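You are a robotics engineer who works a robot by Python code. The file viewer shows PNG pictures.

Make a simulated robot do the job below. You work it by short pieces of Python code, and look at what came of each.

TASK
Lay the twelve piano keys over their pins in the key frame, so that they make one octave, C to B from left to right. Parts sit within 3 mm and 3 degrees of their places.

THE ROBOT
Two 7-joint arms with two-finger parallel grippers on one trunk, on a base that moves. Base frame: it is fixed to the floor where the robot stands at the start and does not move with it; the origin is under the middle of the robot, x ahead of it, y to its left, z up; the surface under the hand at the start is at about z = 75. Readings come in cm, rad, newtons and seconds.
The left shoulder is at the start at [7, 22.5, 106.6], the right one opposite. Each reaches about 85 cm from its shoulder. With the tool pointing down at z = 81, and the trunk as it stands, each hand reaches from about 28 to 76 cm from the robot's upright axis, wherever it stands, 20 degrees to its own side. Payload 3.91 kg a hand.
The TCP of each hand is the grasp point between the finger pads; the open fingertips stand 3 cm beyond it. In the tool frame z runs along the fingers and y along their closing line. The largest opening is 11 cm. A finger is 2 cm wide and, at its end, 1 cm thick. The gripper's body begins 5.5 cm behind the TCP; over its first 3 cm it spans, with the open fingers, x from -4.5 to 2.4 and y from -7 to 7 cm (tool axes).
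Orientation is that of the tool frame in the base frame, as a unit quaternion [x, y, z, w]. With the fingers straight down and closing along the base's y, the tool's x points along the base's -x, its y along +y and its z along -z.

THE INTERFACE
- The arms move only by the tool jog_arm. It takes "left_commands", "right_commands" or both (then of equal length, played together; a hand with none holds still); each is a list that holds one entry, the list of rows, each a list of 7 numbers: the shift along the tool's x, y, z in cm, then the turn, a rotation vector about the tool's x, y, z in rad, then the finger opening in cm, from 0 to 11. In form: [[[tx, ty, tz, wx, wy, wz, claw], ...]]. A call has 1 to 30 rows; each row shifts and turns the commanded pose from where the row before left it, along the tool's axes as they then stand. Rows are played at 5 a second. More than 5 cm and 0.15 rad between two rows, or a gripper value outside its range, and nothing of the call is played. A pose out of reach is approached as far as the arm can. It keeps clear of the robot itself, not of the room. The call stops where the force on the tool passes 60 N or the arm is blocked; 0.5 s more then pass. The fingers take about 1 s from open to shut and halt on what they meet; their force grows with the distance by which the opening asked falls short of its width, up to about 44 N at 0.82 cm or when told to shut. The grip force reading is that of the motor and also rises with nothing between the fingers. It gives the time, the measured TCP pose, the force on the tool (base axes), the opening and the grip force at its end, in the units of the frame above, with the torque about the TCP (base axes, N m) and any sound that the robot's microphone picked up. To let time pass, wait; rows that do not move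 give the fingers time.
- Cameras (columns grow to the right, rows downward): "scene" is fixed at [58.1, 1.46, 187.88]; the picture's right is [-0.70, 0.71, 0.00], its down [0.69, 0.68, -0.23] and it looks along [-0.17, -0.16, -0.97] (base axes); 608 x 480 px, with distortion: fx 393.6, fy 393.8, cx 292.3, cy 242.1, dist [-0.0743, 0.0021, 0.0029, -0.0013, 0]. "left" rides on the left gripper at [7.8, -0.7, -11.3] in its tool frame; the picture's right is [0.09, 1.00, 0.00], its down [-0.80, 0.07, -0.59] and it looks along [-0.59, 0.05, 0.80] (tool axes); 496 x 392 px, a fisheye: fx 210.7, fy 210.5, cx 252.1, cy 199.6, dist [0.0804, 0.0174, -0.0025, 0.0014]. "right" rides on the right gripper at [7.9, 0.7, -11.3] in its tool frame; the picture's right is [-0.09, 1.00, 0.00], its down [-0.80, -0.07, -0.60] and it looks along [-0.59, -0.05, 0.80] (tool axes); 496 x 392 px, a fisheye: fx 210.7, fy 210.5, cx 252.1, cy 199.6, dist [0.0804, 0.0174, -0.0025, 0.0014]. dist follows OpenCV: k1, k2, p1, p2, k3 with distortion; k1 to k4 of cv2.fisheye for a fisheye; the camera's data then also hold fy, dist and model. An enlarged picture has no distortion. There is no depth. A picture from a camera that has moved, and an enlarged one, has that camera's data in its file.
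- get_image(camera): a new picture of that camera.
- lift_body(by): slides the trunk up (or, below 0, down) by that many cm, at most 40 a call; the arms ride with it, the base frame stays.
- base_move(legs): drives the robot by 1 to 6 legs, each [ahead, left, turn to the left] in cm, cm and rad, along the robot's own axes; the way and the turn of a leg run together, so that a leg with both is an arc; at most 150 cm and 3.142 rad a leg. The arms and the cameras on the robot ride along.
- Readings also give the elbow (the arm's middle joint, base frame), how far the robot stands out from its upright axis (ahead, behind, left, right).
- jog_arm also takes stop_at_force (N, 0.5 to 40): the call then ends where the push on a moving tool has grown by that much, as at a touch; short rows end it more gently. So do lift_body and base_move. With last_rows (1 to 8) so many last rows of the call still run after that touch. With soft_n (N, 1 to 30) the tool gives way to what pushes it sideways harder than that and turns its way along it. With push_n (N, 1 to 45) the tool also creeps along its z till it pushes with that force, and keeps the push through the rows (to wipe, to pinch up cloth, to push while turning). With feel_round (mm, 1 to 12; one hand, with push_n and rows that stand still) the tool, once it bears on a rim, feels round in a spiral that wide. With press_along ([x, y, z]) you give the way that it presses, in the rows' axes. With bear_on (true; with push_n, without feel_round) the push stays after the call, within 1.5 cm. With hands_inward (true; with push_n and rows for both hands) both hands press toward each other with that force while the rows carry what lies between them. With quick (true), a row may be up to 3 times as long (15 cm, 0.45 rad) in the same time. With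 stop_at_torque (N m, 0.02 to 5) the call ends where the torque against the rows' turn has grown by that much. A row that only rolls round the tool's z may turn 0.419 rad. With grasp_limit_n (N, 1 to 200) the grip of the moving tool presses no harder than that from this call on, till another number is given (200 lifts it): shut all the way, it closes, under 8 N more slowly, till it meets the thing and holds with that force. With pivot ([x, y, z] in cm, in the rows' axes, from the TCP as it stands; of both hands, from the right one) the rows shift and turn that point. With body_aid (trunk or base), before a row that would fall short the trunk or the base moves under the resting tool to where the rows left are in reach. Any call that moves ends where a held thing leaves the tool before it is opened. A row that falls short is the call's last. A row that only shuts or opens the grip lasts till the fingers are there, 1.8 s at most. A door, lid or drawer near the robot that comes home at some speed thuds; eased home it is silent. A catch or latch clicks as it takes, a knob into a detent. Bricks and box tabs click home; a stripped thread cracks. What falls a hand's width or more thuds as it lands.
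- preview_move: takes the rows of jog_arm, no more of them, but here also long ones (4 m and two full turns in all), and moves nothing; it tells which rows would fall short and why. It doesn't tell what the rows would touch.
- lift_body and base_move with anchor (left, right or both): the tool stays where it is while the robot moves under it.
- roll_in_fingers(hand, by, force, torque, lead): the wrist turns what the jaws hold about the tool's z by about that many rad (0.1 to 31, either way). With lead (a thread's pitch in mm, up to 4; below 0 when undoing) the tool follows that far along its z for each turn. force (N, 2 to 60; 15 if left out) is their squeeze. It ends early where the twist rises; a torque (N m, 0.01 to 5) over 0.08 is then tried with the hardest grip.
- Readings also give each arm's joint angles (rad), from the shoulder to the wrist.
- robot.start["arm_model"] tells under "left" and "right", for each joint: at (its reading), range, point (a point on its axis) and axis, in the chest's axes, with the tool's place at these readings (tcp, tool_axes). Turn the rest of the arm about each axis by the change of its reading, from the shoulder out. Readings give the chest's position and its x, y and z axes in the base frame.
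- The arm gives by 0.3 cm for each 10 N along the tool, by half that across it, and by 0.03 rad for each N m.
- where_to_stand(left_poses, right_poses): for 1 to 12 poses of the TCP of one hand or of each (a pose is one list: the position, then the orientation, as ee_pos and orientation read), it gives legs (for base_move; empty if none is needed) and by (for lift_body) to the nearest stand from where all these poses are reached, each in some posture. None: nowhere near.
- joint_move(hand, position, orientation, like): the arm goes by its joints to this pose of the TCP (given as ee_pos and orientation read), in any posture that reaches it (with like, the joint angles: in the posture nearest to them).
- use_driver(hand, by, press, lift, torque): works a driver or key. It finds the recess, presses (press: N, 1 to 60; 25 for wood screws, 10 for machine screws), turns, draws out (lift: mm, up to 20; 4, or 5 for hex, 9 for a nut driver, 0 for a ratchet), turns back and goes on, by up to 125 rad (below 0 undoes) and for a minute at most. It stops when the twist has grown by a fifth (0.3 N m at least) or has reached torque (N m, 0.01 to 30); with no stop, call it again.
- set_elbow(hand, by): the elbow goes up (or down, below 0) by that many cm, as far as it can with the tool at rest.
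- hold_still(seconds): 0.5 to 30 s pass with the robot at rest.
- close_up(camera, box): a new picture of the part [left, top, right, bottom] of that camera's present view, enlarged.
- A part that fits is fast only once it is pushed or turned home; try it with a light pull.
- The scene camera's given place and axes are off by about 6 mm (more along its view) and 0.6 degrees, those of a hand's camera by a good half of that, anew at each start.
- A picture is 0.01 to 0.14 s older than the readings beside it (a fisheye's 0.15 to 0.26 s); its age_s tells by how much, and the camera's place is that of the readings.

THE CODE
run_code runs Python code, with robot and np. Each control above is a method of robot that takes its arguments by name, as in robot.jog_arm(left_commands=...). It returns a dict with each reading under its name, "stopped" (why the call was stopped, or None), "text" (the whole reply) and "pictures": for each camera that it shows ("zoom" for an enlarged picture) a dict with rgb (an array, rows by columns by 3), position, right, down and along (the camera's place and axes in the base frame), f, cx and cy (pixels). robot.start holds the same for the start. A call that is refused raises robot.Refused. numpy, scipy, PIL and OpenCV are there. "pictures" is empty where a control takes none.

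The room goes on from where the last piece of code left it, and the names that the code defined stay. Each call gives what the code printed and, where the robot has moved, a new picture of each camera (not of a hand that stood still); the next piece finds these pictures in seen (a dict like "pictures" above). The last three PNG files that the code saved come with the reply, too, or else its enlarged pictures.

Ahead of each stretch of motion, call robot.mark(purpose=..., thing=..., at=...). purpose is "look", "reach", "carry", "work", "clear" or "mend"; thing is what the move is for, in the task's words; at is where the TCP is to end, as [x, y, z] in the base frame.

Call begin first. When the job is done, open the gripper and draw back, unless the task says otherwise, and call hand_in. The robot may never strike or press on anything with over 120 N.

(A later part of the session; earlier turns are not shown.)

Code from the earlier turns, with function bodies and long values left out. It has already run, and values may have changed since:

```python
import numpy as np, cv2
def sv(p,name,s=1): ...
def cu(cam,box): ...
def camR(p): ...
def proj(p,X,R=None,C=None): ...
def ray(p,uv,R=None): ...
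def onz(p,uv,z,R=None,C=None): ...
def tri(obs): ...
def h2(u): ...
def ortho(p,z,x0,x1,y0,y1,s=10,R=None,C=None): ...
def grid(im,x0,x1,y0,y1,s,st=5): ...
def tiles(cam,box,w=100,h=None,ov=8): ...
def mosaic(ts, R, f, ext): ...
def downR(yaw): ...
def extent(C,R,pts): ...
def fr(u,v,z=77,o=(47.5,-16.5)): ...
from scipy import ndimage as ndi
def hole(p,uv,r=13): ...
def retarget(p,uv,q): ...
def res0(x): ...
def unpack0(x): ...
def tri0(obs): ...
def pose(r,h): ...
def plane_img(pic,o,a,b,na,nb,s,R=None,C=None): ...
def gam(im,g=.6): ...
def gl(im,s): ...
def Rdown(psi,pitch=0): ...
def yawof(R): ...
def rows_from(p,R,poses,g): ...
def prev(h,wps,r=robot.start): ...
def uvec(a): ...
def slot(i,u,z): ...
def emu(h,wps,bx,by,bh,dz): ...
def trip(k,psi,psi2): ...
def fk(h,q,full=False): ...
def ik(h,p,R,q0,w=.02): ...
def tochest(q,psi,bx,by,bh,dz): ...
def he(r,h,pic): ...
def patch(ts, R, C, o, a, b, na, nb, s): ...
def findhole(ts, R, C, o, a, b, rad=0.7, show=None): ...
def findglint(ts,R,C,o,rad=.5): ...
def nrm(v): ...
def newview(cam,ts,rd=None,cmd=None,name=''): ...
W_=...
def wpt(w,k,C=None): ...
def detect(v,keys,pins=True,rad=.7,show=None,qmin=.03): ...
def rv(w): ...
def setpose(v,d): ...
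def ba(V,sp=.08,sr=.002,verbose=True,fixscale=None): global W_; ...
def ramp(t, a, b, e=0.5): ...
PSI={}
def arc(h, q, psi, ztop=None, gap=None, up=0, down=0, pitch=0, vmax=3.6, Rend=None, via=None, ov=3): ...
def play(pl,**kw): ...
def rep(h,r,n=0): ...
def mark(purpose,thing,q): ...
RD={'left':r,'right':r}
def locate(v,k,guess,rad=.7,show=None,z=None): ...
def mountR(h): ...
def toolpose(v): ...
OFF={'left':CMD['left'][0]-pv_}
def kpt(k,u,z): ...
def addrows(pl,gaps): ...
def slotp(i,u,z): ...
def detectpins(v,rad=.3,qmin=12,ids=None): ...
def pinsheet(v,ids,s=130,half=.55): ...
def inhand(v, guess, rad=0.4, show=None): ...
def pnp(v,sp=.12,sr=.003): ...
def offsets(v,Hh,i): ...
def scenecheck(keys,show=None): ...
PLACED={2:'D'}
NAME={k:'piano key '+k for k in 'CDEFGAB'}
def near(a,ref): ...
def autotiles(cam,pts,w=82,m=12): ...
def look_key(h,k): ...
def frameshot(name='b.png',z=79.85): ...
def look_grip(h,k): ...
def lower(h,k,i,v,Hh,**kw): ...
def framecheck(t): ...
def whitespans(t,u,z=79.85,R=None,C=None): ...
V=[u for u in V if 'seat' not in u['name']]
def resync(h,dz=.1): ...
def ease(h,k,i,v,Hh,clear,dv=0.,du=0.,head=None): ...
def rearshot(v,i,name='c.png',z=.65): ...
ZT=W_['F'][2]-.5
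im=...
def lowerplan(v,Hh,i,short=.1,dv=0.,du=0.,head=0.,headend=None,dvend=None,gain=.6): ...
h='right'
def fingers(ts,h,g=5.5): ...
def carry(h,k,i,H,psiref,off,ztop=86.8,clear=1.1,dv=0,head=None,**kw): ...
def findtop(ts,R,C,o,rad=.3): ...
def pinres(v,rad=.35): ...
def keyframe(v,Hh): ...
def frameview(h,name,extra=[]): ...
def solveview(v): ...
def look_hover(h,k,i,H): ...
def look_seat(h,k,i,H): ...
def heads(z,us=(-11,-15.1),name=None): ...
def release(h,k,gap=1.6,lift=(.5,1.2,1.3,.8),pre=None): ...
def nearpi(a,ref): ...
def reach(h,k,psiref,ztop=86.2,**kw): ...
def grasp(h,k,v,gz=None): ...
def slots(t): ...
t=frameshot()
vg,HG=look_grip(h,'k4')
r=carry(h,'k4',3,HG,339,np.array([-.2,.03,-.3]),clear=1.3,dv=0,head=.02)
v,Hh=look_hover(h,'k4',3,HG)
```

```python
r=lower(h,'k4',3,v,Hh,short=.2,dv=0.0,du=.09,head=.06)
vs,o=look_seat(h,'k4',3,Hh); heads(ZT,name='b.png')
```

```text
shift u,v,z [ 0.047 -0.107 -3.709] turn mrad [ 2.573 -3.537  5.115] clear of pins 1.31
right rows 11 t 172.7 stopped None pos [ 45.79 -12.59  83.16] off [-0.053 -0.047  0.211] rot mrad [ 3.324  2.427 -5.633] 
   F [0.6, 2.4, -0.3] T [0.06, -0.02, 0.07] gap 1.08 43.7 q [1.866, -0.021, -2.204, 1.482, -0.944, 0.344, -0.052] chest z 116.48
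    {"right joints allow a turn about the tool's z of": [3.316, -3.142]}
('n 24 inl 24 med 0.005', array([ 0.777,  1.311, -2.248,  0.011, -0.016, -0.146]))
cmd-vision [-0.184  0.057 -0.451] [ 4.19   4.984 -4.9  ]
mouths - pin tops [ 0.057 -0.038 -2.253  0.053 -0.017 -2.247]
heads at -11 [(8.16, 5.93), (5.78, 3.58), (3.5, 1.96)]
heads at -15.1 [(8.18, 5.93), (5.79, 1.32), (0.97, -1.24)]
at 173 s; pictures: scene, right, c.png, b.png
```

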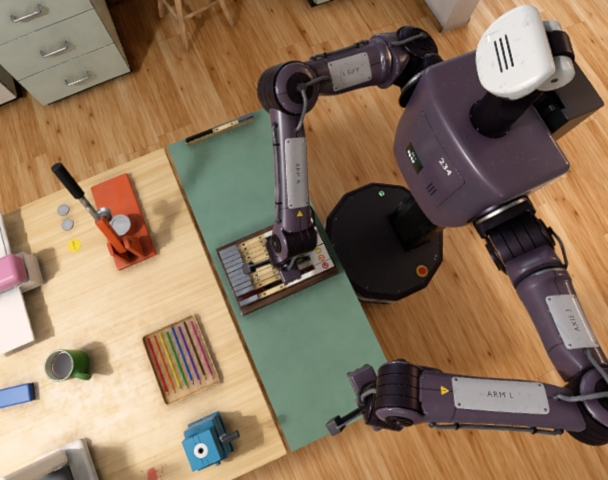

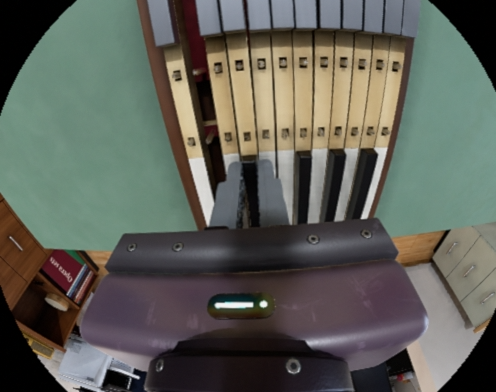

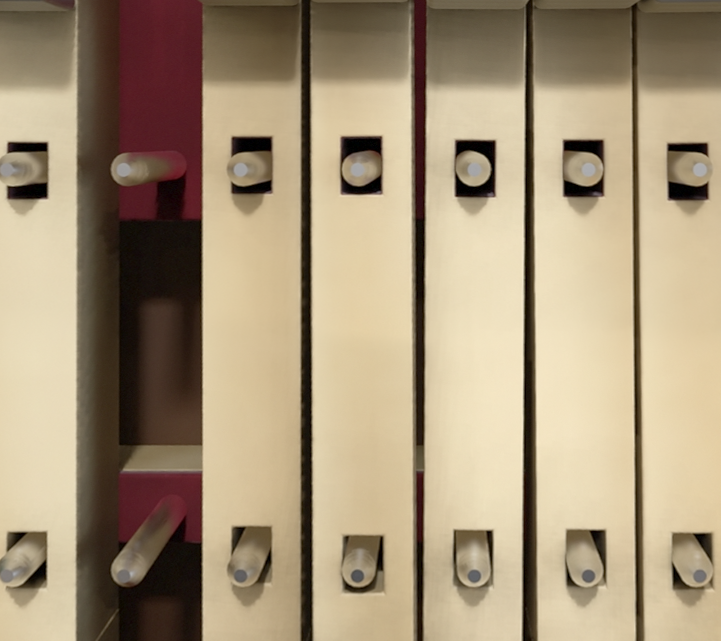

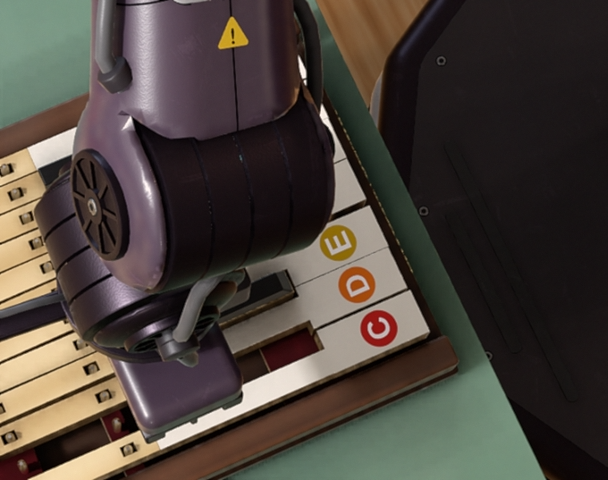

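```python
PLACED[3]='k4'
OFF[h]=np.array([-.2,-.1,-.37])
r=release(h,'k4',gap=1.6,lift=(.6,1.1,.8),pre=(.07,-.1))
r=reach(h,'k5',159,ztop=86.2)
v=look_key(h,'k5'); t=frameshot(); slots(t)
```

```text
right rows 5 t 174.7 stopped None pos [ 45.86 -12.53  85.44] off [-0.008 -0.053  0.091] rot mrad [-3.679 -2.358 -3.648] 
   F [0.1, -0.5, 0.4] T [-0.01, -0.04, -0.02] gap 1.57 0.0 q [1.909, -0.016, -2.176, 1.496, -0.983, 0.384, -0.052] chest z 116.48
    {"right joints allow a turn about the tool's z of": [3.316, -3.316]}
right rows 24 t 180.5 stopped None pos [ 31.88 -59.61  82.79] off [-0.034 -0.118  0.282] rot mrad [ 1.596 -2.335 -1.161] 
   F [-0.5, 0.1, 0.7] T [0.0, -0.01, 0.03] gap 2.65 0.1 q [1.785, 1.014, -2.183, 1.276, -1.182, 0.227, 1.843] chest z 116.51
    {"right joints allow a turn about the tool's z of": [1.222, -4.887]}
[('k5', 0), ('k5', 1)]
('n 2 inl 2 med 0.003', array([-0.995,  0.046,  0.454,  0.029,  0.06 ,  0.101]))
{('k5', 0): 0.002, ('k5', 1): 0.003}
cmd-vision [-0.234  0.082 -0.281] [ 0.32  -4.338 -0.04 ]
grasp point in tool axes [0.108 0.158 2.511]
pins v [ 6.109  3.289 -0.839]
-2 [(8.12, 6.88), (5.29, 4.08), (2.51, 1.29), (1.09, -0.13), (-1.62, -2.78), (-4.27, -5.43), (-6.95, -8.11)]
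-10 [(8.14, 6.89), (5.3, 4.08), (2.55, 1.35), (1.04, -0.2), (-1.69, -2.79), (-4.22, -5.39), (-6.86, -8.07)]
-15.1 [(8.18, 5.96), (5.79, 1.35), (0.99, -1.23), (-1.29, -5.72), (-5.82, -8.05)]
7.5 [(8.06, 6.88), (5.25, 4.08), (3.89, 2.71), (2.45, 1.27), (1.12, -0.06), (-0.19, -1.37), (-1.61, -2.79), (-2.96, -4.14), (-4.31, -5.49), (-5.65, -6.82), (-6.93, -8.09), (-9.23, -10.0)]
11.3 [(8.05, 6.88), (5.24, 4.08), (3.89, 2.74), (2.41, 1.26), (1.12, -0.04), (-0.14, -1.31), (-1.59, -2.77), (-2.98, -4.16), (-4.32, -5.49), (-5.68, -6.84), (-6.93, -8.11), (-9.23, -10.0)]
at 181 s; pictures: scene, right, b.png
```

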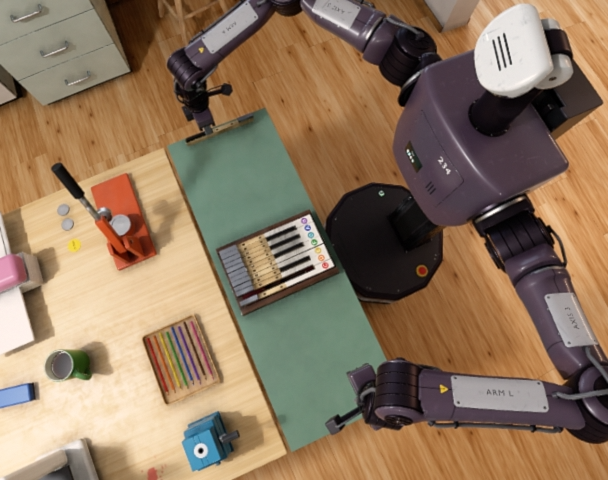

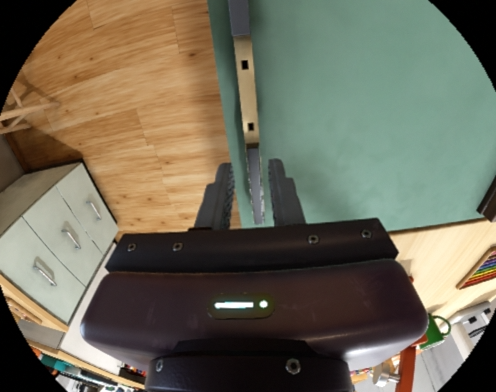

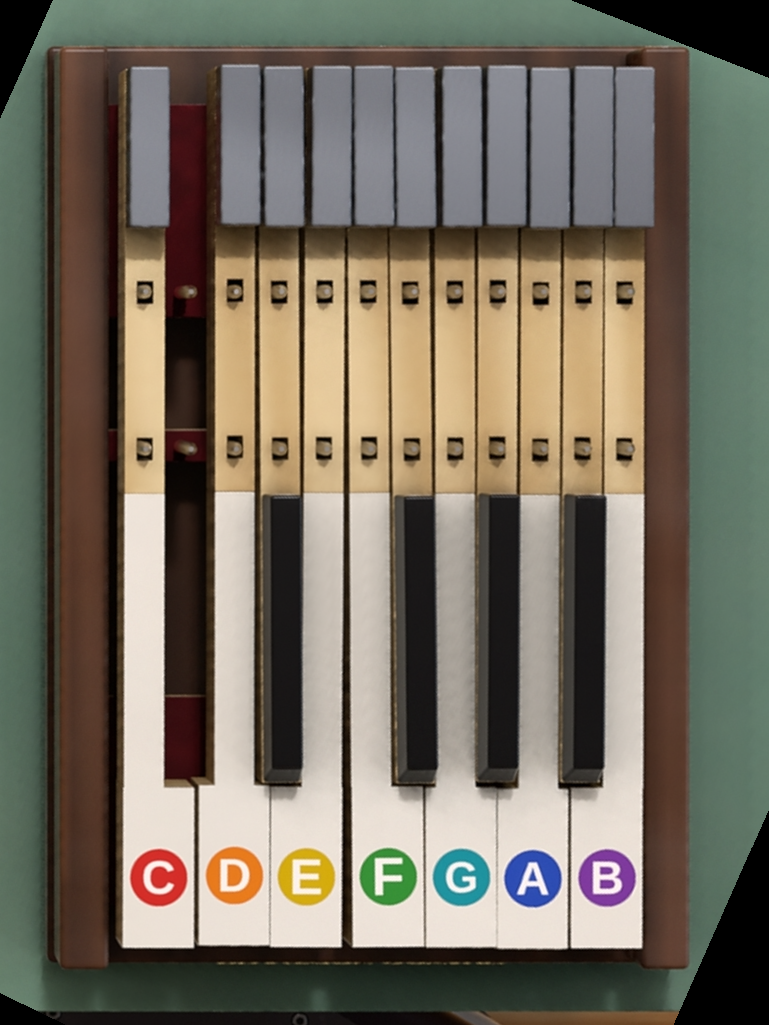

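```python
r=grasp(h,'k5',v,gz=3.33); assert .95<r['right_finger_gap']<1.3
vg,HG=look_grip(h,'k5'); assert np.abs(HG-[[2.55,0,3.3],[7.45,0,3.3]]).max()<.3
r=carry(h,'k5',1,HG,339,np.array([-.2,.0,-.3]),clear=1.3,dv=0,head=.02)
v,Hh=look_hover(h,'k5',1,HG); rearshot(v,1)
```

```text
right rows 5 t 182.5 stopped None pos [ 32.09 -59.41  80.13] off [ 0.209 -0.1    0.103] rot mrad [ 2.127 -2.538 -1.199] 
   F [0.2, 0.1, 0.4] T [-0.01, 0.02, -0.01] gap 1.04 44.7 q [1.717, 0.995, -2.178, 1.248, -1.127, 0.222, 1.85] chest z 116.51
    {"right joints allow a turn about the tool's z of": [1.222, -4.887]}
[]
('n 2 inl 2 med 0.012', array([-0.96 , -0.254,  2.874,  0.164,  0.06 ,  0.095]))
cmd-vision [-0.287  0.026 -0.291] [ 0.03  -3.409  1.656]
scale 0.9991409910400485 [array([0.702, 0.497]), array([0.709, 0.506])]
holes in hand [ 2.587 -0.065  3.324  7.482 -0.097  3.318]
right rows 28 t 189.0 stopped None pos [46.92 -9.87 86.67] off [-0.054  0.002 -0.005] rot mrad [-2.332 -1.602 -0.509] 
   F [0.8, 0.4, -1.0] T [0.01, 0.06, 0.01] gap 1.04 43.8 q [1.925, -0.093, -2.157, 1.433, -0.998, 0.429, -0.03] chest z 116.6
    {"right joints allow a turn about the tool's z of": [3.316, -2.094]}
('n 23 inl 23 med 0.005', array([ 2.335,  2.47 , -1.114, -0.086, -0.136, -0.263]))
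cmd-vision [-0.109 -0.037 -0.259] [-5.208 -1.057 -0.694]
   hole [ 2.591 -0.063  3.324] 0.21 [0.702 0.503]
   hole [ 7.486 -0.086  3.318] 0.31 [0.709 0.511]
slip [ 0.004  0.003 -0.     0.004  0.011 -0.   ]
mouths - pin tops [-0.097  0.036  1.253 -0.097  0.057  1.254] head v -0.03
at 189 s; pictures: scene, right, a.png, c.png
```

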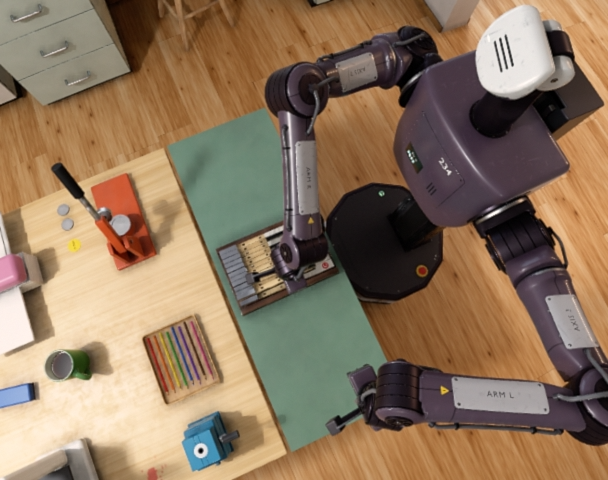

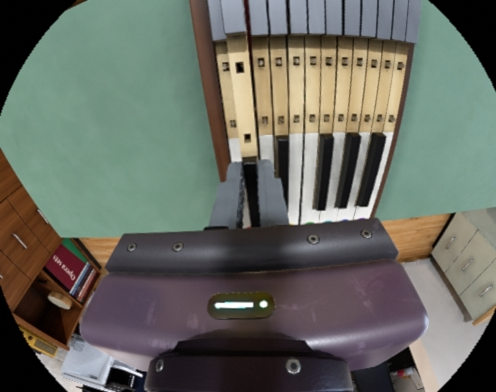

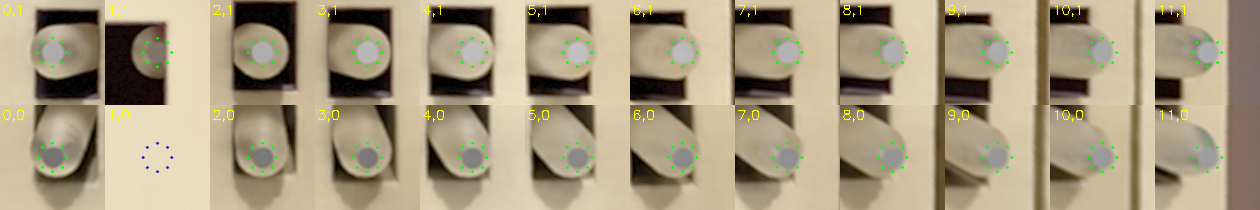

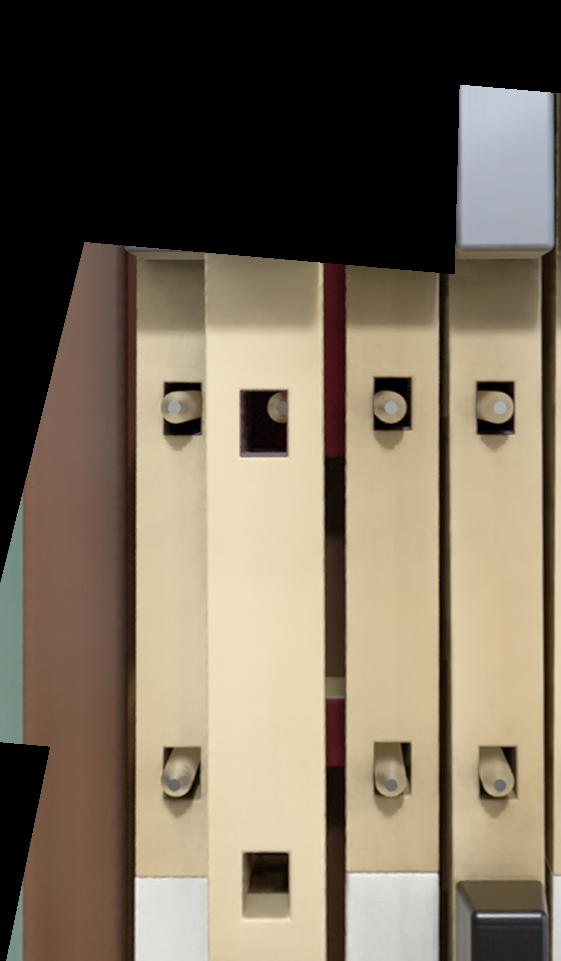

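```python
r=lower(h,'k5',1,v,Hh,short=.15,dv=0.02,du=.07,head=.04)
vs,o=look_seat(h,'k5',1,Hh); heads(ZT,name='b.png')
```

```text
shift u,v,z [ 0.167 -0.016 -3.723] turn mrad [ 3.128 -0.117  5.46 ] clear of pins 1.25
right rows 11 t 191.5 stopped None pos [47.03 -9.81 83.01] off [-0.094  0.137  0.058] rot mrad [-5.094  0.487 -5.969] 
   F [0.9, 0.7, -1.0] T [0.05, 0.0, 0.0] gap 1.04 43.8 q [1.845, -0.115, -2.197, 1.388, -0.962, 0.379, -0.04] chest z 116.6
    {"right joints allow a turn about the tool's z of": [3.316, -3.316]}
('n 24 inl 24 med 0.004', array([ 0.372,  1.101, -1.453, -0.001, -0.053, -0.274]))
cmd-vision [-0.059  0.047 -0.319] [-5.691 -0.532 -6.89 ]
mouths - pin tops [ 0.056 -0.06  -2.409  0.055 -0.035 -2.406]
heads at -11 [(8.16, 6.08), (-8.09, -10.0)]
heads at -15.1 [(8.16, 5.93), (5.78, 2.92), (-6.36, -10.0)]
at 192 s; pictures: scene, right, c.png, b.png
```

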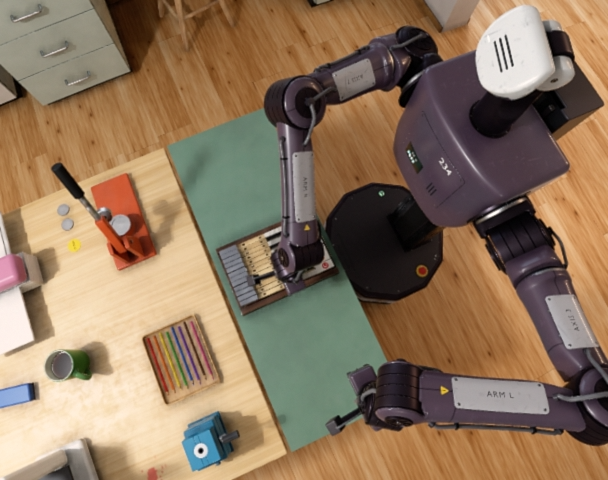

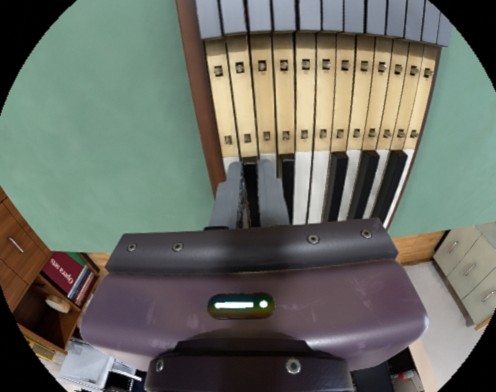

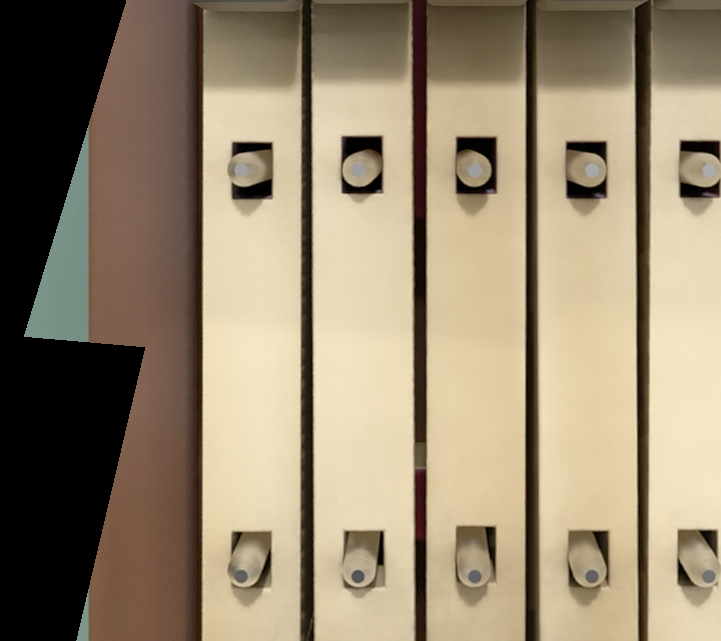

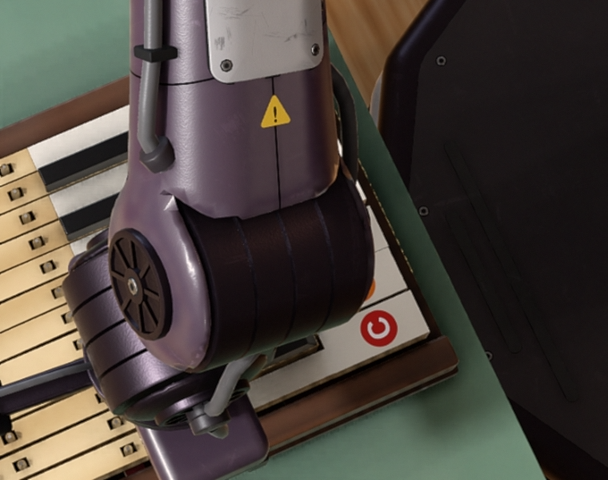

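```python
PLACED[1]='k5'
r=release(h,'k5',gap=1.6,lift=(.6,1.1,.8))
F=W_['F']; q=np.r_[F[:2],98]+uvec(F[3])*-7+uvec(F[3]+np.pi/2)*-23
pl=arc(h,q,PSI[h],ztop=98,gap=11,ov=7,vmax=4.6)
n=len(pl['rows']); lrows=[[0,0,0,0,0,0,float(np.clip(a[6],1.65,11))] for a in pl['rows']]
for a in pl['rows']: a[6]=float(min(a[6],11))
mark('clear',NAME['k5'],q); r=play(pl,left_commands=lrows); RD['left']=r
print(r['left_finger_gap'],r['left_ee_pos'])
t=frameshot(); slots(t)
v=frameview(h,'final',[slotp(i,u,80) for i in (0,4,8,11) for u in (-15.6,-10,-5,8,12)])
im,_=patch(v['ts'],v['R'],v['C'],np.r_[F[:2],ZT]-uvec(F[3])*2,uvec(F[3]-np.pi/2),-uvec(F[3]),24,32,32); sv(im.astype(np.uint8),'a.png')
```

```text
right rows 4 t 192.9 stopped None pos [ 47.03 -10.    85.44] off [-0.094 -0.053 -0.012] rot mrad [ 1.91   5.267 -8.307] 
   F [0.8, -0.2, 0.2] T [0.01, 0.02, -0.05] gap 1.55 0.1 q [1.895, -0.089, -2.162, 1.422, -0.988, 0.401, -0.038] chest z 116.6
    {"right joints allow a turn about the tool's z of": [3.316, -1.92]}
Traceback (most recent call last):
  File "code76", line 8, in <module>
    mark('clear',NAME['k5'],q); r=play(pl,left_commands=lrows); RD['left']=r
                                  ~~~~^^^^^^^^^^^^^^^^^^^^^^^^
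  File "code14", line 29, in play
    r=robot.jog_arm(**{h+'_commands':[rows]},**kw)
Refused: commands must be a list of 1 entries
at 193 s; pictures: scene, right
```

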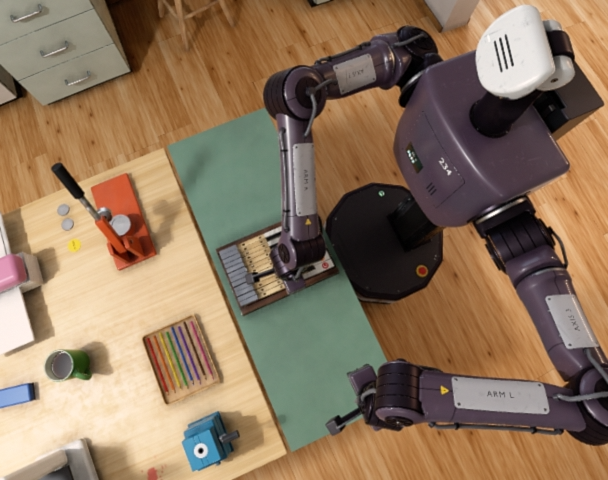

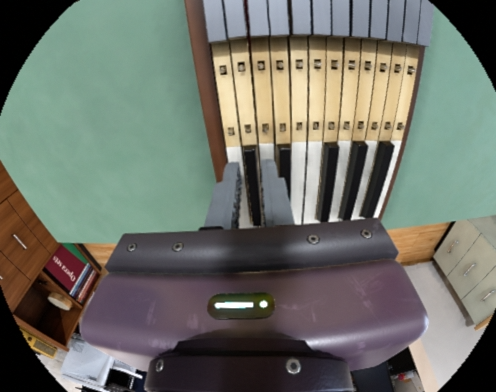

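```python
mark('clear',NAME['k5'],q); r=play(pl,left_commands=[lrows]); RD['left']=r
print(r['left_finger_gap'],r['left_ee_pos'])
t=frameshot(); slots(t)
v=frameview(h,'final',[slotp(i,u,80) for i in (0,4,8,11) for u in (-15.6,-10,-5,8,12)])
im,_=patch(v['ts'],v['R'],v['C'],np.r_[F[:2],ZT]-uvec(F[3])*2,uvec(F[3]-np.pi/2),-uvec(F[3]),24,32,32); sv(im.astype(np.uint8),'a.png')
sv(np.hstack([robot.start['pictures']['scene']['rgb'],robot.get_image(camera='scene')['pictures']['scene']['rgb']]),'c.png',1.4)
```

```text
right rows 11 t 196.1 stopped None pos [ 32.63 -35.6   98.05] off [-0.017 -0.12   0.05 ] rot mrad [ 1.966 -0.37  -5.969] 
   F [-0.1, -0.1, 0.1] T [0.0, 0.0, -0.04] gap 11.0 0.1 q [2.386, 0.812, -2.314, 2.032, -1.243, 0.426, -0.489] chest z 116.59
    {"left joints allow a turn about the tool's z of": [1.92, -3.84], "right joints allow a turn about the tool's z of": [3.491, -2.443]}
10.96 [55.0, 20.09, 100.06]
pins v [ 6.109  3.289 -0.839]
-2 [(8.12, 6.88), (5.26, 4.08), (2.5, 1.27), (1.09, -0.14), (-1.62, -2.79), (-4.27, -5.44), (-6.95, -8.11)]
-10 [(8.14, 6.9), (5.29, 4.08), (2.47, 1.27), (1.04, -0.2), (-1.68, -2.79), (-4.21, -5.39), (-6.86, -8.07)]
-15.1 [(8.18, 5.96), (5.79, 3.59), (3.46, 1.23), (0.99, -1.23), (-1.29, -5.72), (-5.82, -8.05)]
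7.5 [(8.06, 6.88), (6.72, 5.54), (5.25, 4.07), (3.95, 2.76), (2.47, 1.29), (1.12, -0.06), (-0.19, -1.37), (-1.61, -2.79), (-2.96, -4.14), (-4.31, -5.49), (-5.65, -6.82), (-6.93, -8.11), (-9.23, -10.0)]
11.3 [(8.05, 6.88), (6.75, 5.58), (5.24, 4.08), (3.97, 2.83), (2.47, 1.3), (1.12, -0.04), (-0.14, -1.31), (-1.59, -2.77), (-2.98, -4.16), (-4.32, -5.49), (-5.68, -6.84), (-6.93, -8.11), (-9.23, -10.0)]
('n 7 inl 7 med 0.004', array([ 4.817, -0.355, -1.402,  0.056, -0.198, -0.244]))
cmd-vision [-0.218  0.121 -0.287] [ 0.259  3.919 -7.369]
at 196 s; pictures: scene, right, left, b.png, a.png, c.png
```

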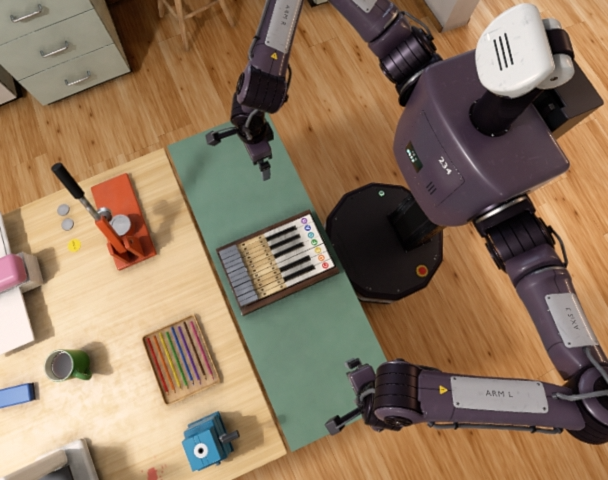

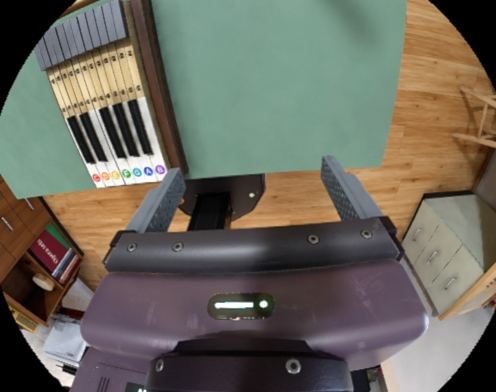

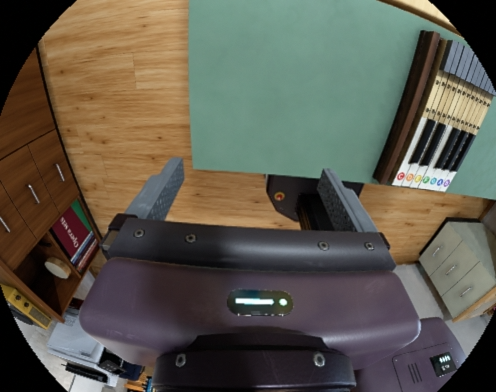

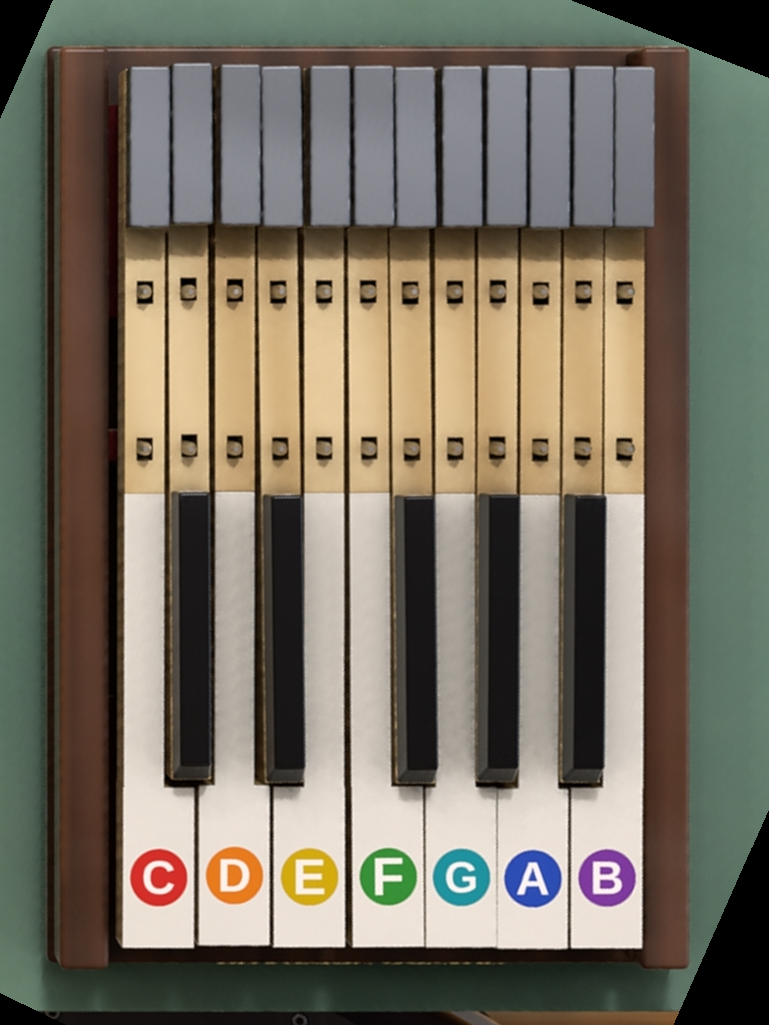

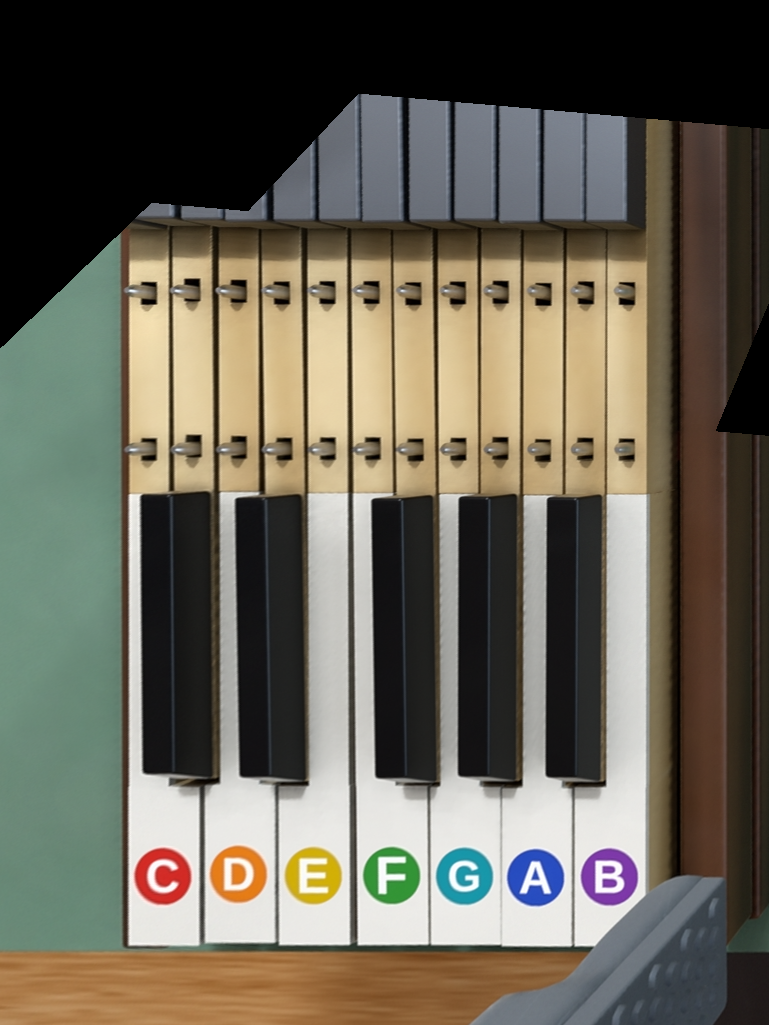

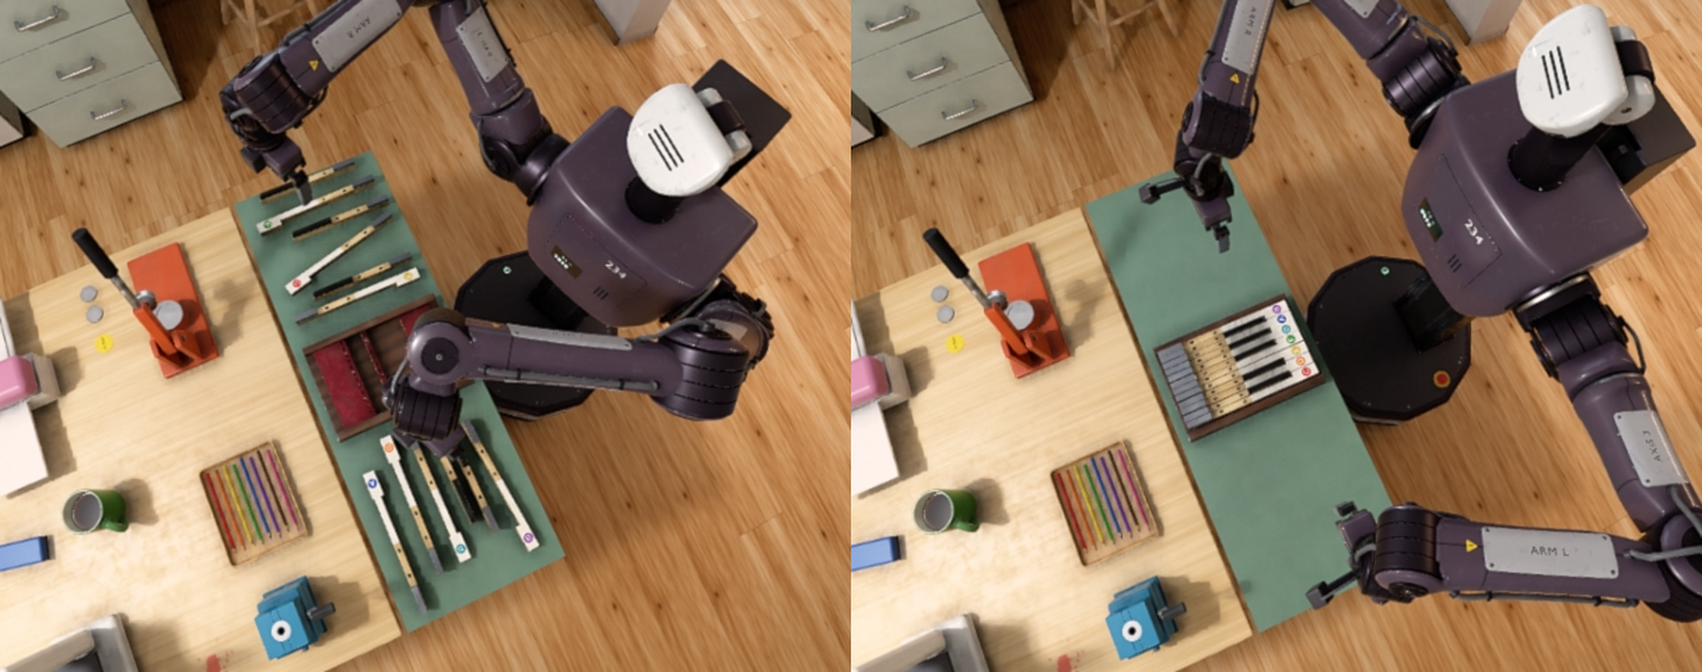

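```python
U=uvec(F[3]); Rr=uvec(F[3]-np.pi/2); S=dict(ts=t,R=V[0]['R'],C=V[0]['C'])
def label(vw,c):
    im,_=patch(vw['ts'],vw['R'],vw['C'],c,Rr,-U,2.3,2.6,80); sat=(im.max(-1)-im.min(-1))/(im.max(-1)+1)
    lab,n=ndi.label(ndi.binary_opening(ndi.binary_fill_holes(sat>.33),iterations=8)); yy,xx=np.nonzero(lab==lab[104,92])
    return c+Rr*(xx.mean()/80-1.15)-U*(yy.mean()/80-1.3)
def cross2(a,b):
    A=np.zeros((3,3));bb=np.zeros(3)
    for C,X in ((S['C'],a),(v['C'],b)):
        d=nrm(X-C); M=np.eye(3)-np.outer(d,d); A+=M; bb+=M@C
    return np.linalg.solve(A,bb)
for n,k in enumerate('CDEFGAB'):
    c=np.r_[F[:2],ZT-.1]-U*13.4-Rr*(3-n)*W_['W']; X=cross2(label(S,c),label(v,c)); print(k,'head offset mm (along, left, up)',(10*np.array([(X-c)@U,-(X-c)@Rr,X[2]-c[2]])).round(1))
for i in range(12):
    o=[]
    for j in range(2):
        c=slotp(i,W_['rows']*j,ZT-.1); a=findhole(S['ts'],S['R'],S['C'],c,U,Rr,.25)[0]; b=findhole(v['ts'],v['R'],v['C'],c,U,Rr,.25)[0]; X=cross2(a,b)
        o.append((10*np.array([(X-c)@U,-(X-c)@Rr,X[2]-c[2]])).round(1))
    print(i,*o)
sv(cu('left',[370,20,496,200]),'a.png',2)
```

```text
C head offset mm (along, left, up) [-0.3 -0.1 -0.1]
D head offset mm (along, left, up) [ 0.4 -0.3 -0.1]
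E head offset mm (along, left, up) [-0.1 -0.3 -0.1]
F head offset mm (along, left, up) [-0.  -1.4 -0.1]
G head offset mm (along, left, up) [-0.2 -0.8 -0. ]
A head offset mm (along, left, up) [-0.6  0.4  0. ]
B head offset mm (along, left, up) [-0.4  0.7  0.1]
0 [-0.3 -0.4 -0.2] [-0.3 -0.5 -0.1]
1 [ 0.7 -0.2 -0.2] [ 0.7  0.  -0.1]
2 [ 0.3 -0.4 -0.1] [ 0.4 -0.4 -0.1]
3 [-0.2 -0.5 -0.2] [-0.2  0.1 -0.1]
4 [-0.  -0.2 -0.2] [-0.1 -0.1 -0.1]
5 [-0.  -0.5 -0.1] [-0.  -0.1 -0.1]
6 [-0.4 -0.4 -0.2] [-0.4  0.1  0. ]
7 [-0.2 -0.5 -0. ] [-0.2 -0.4 -0. ]
8 [ 0.1 -0.2 -0.1] [ 0.  -0.4  0. ]
9 [-0.6 -0.2  0. ] [-0.6 -0.4  0. ]
10 [-0.1 -0.1 -0.1] [-0.1 -0.3  0.1]
11 [-0.3  0.2  0.5] [-0.4  0.1  0.2]
at 196 s; pictures: a.png
```

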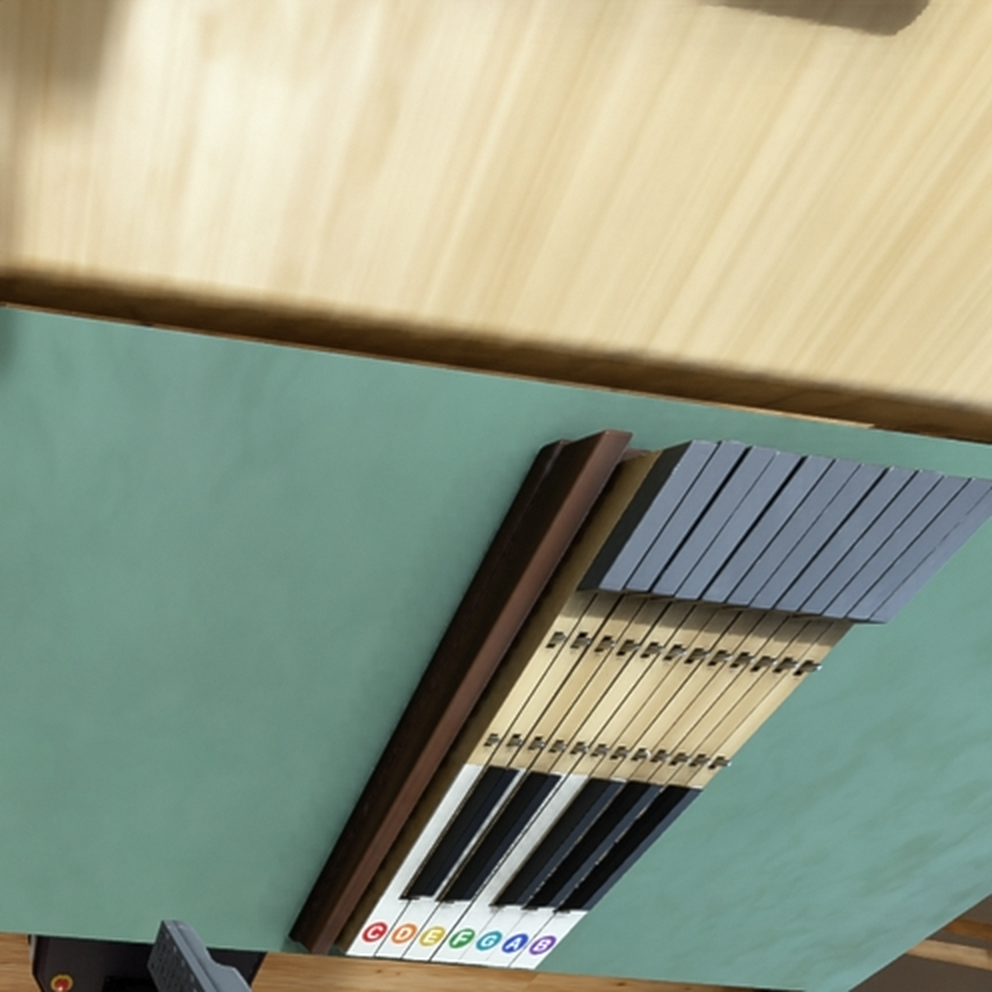

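Request:
hand_in()

```text
Handed in.
```

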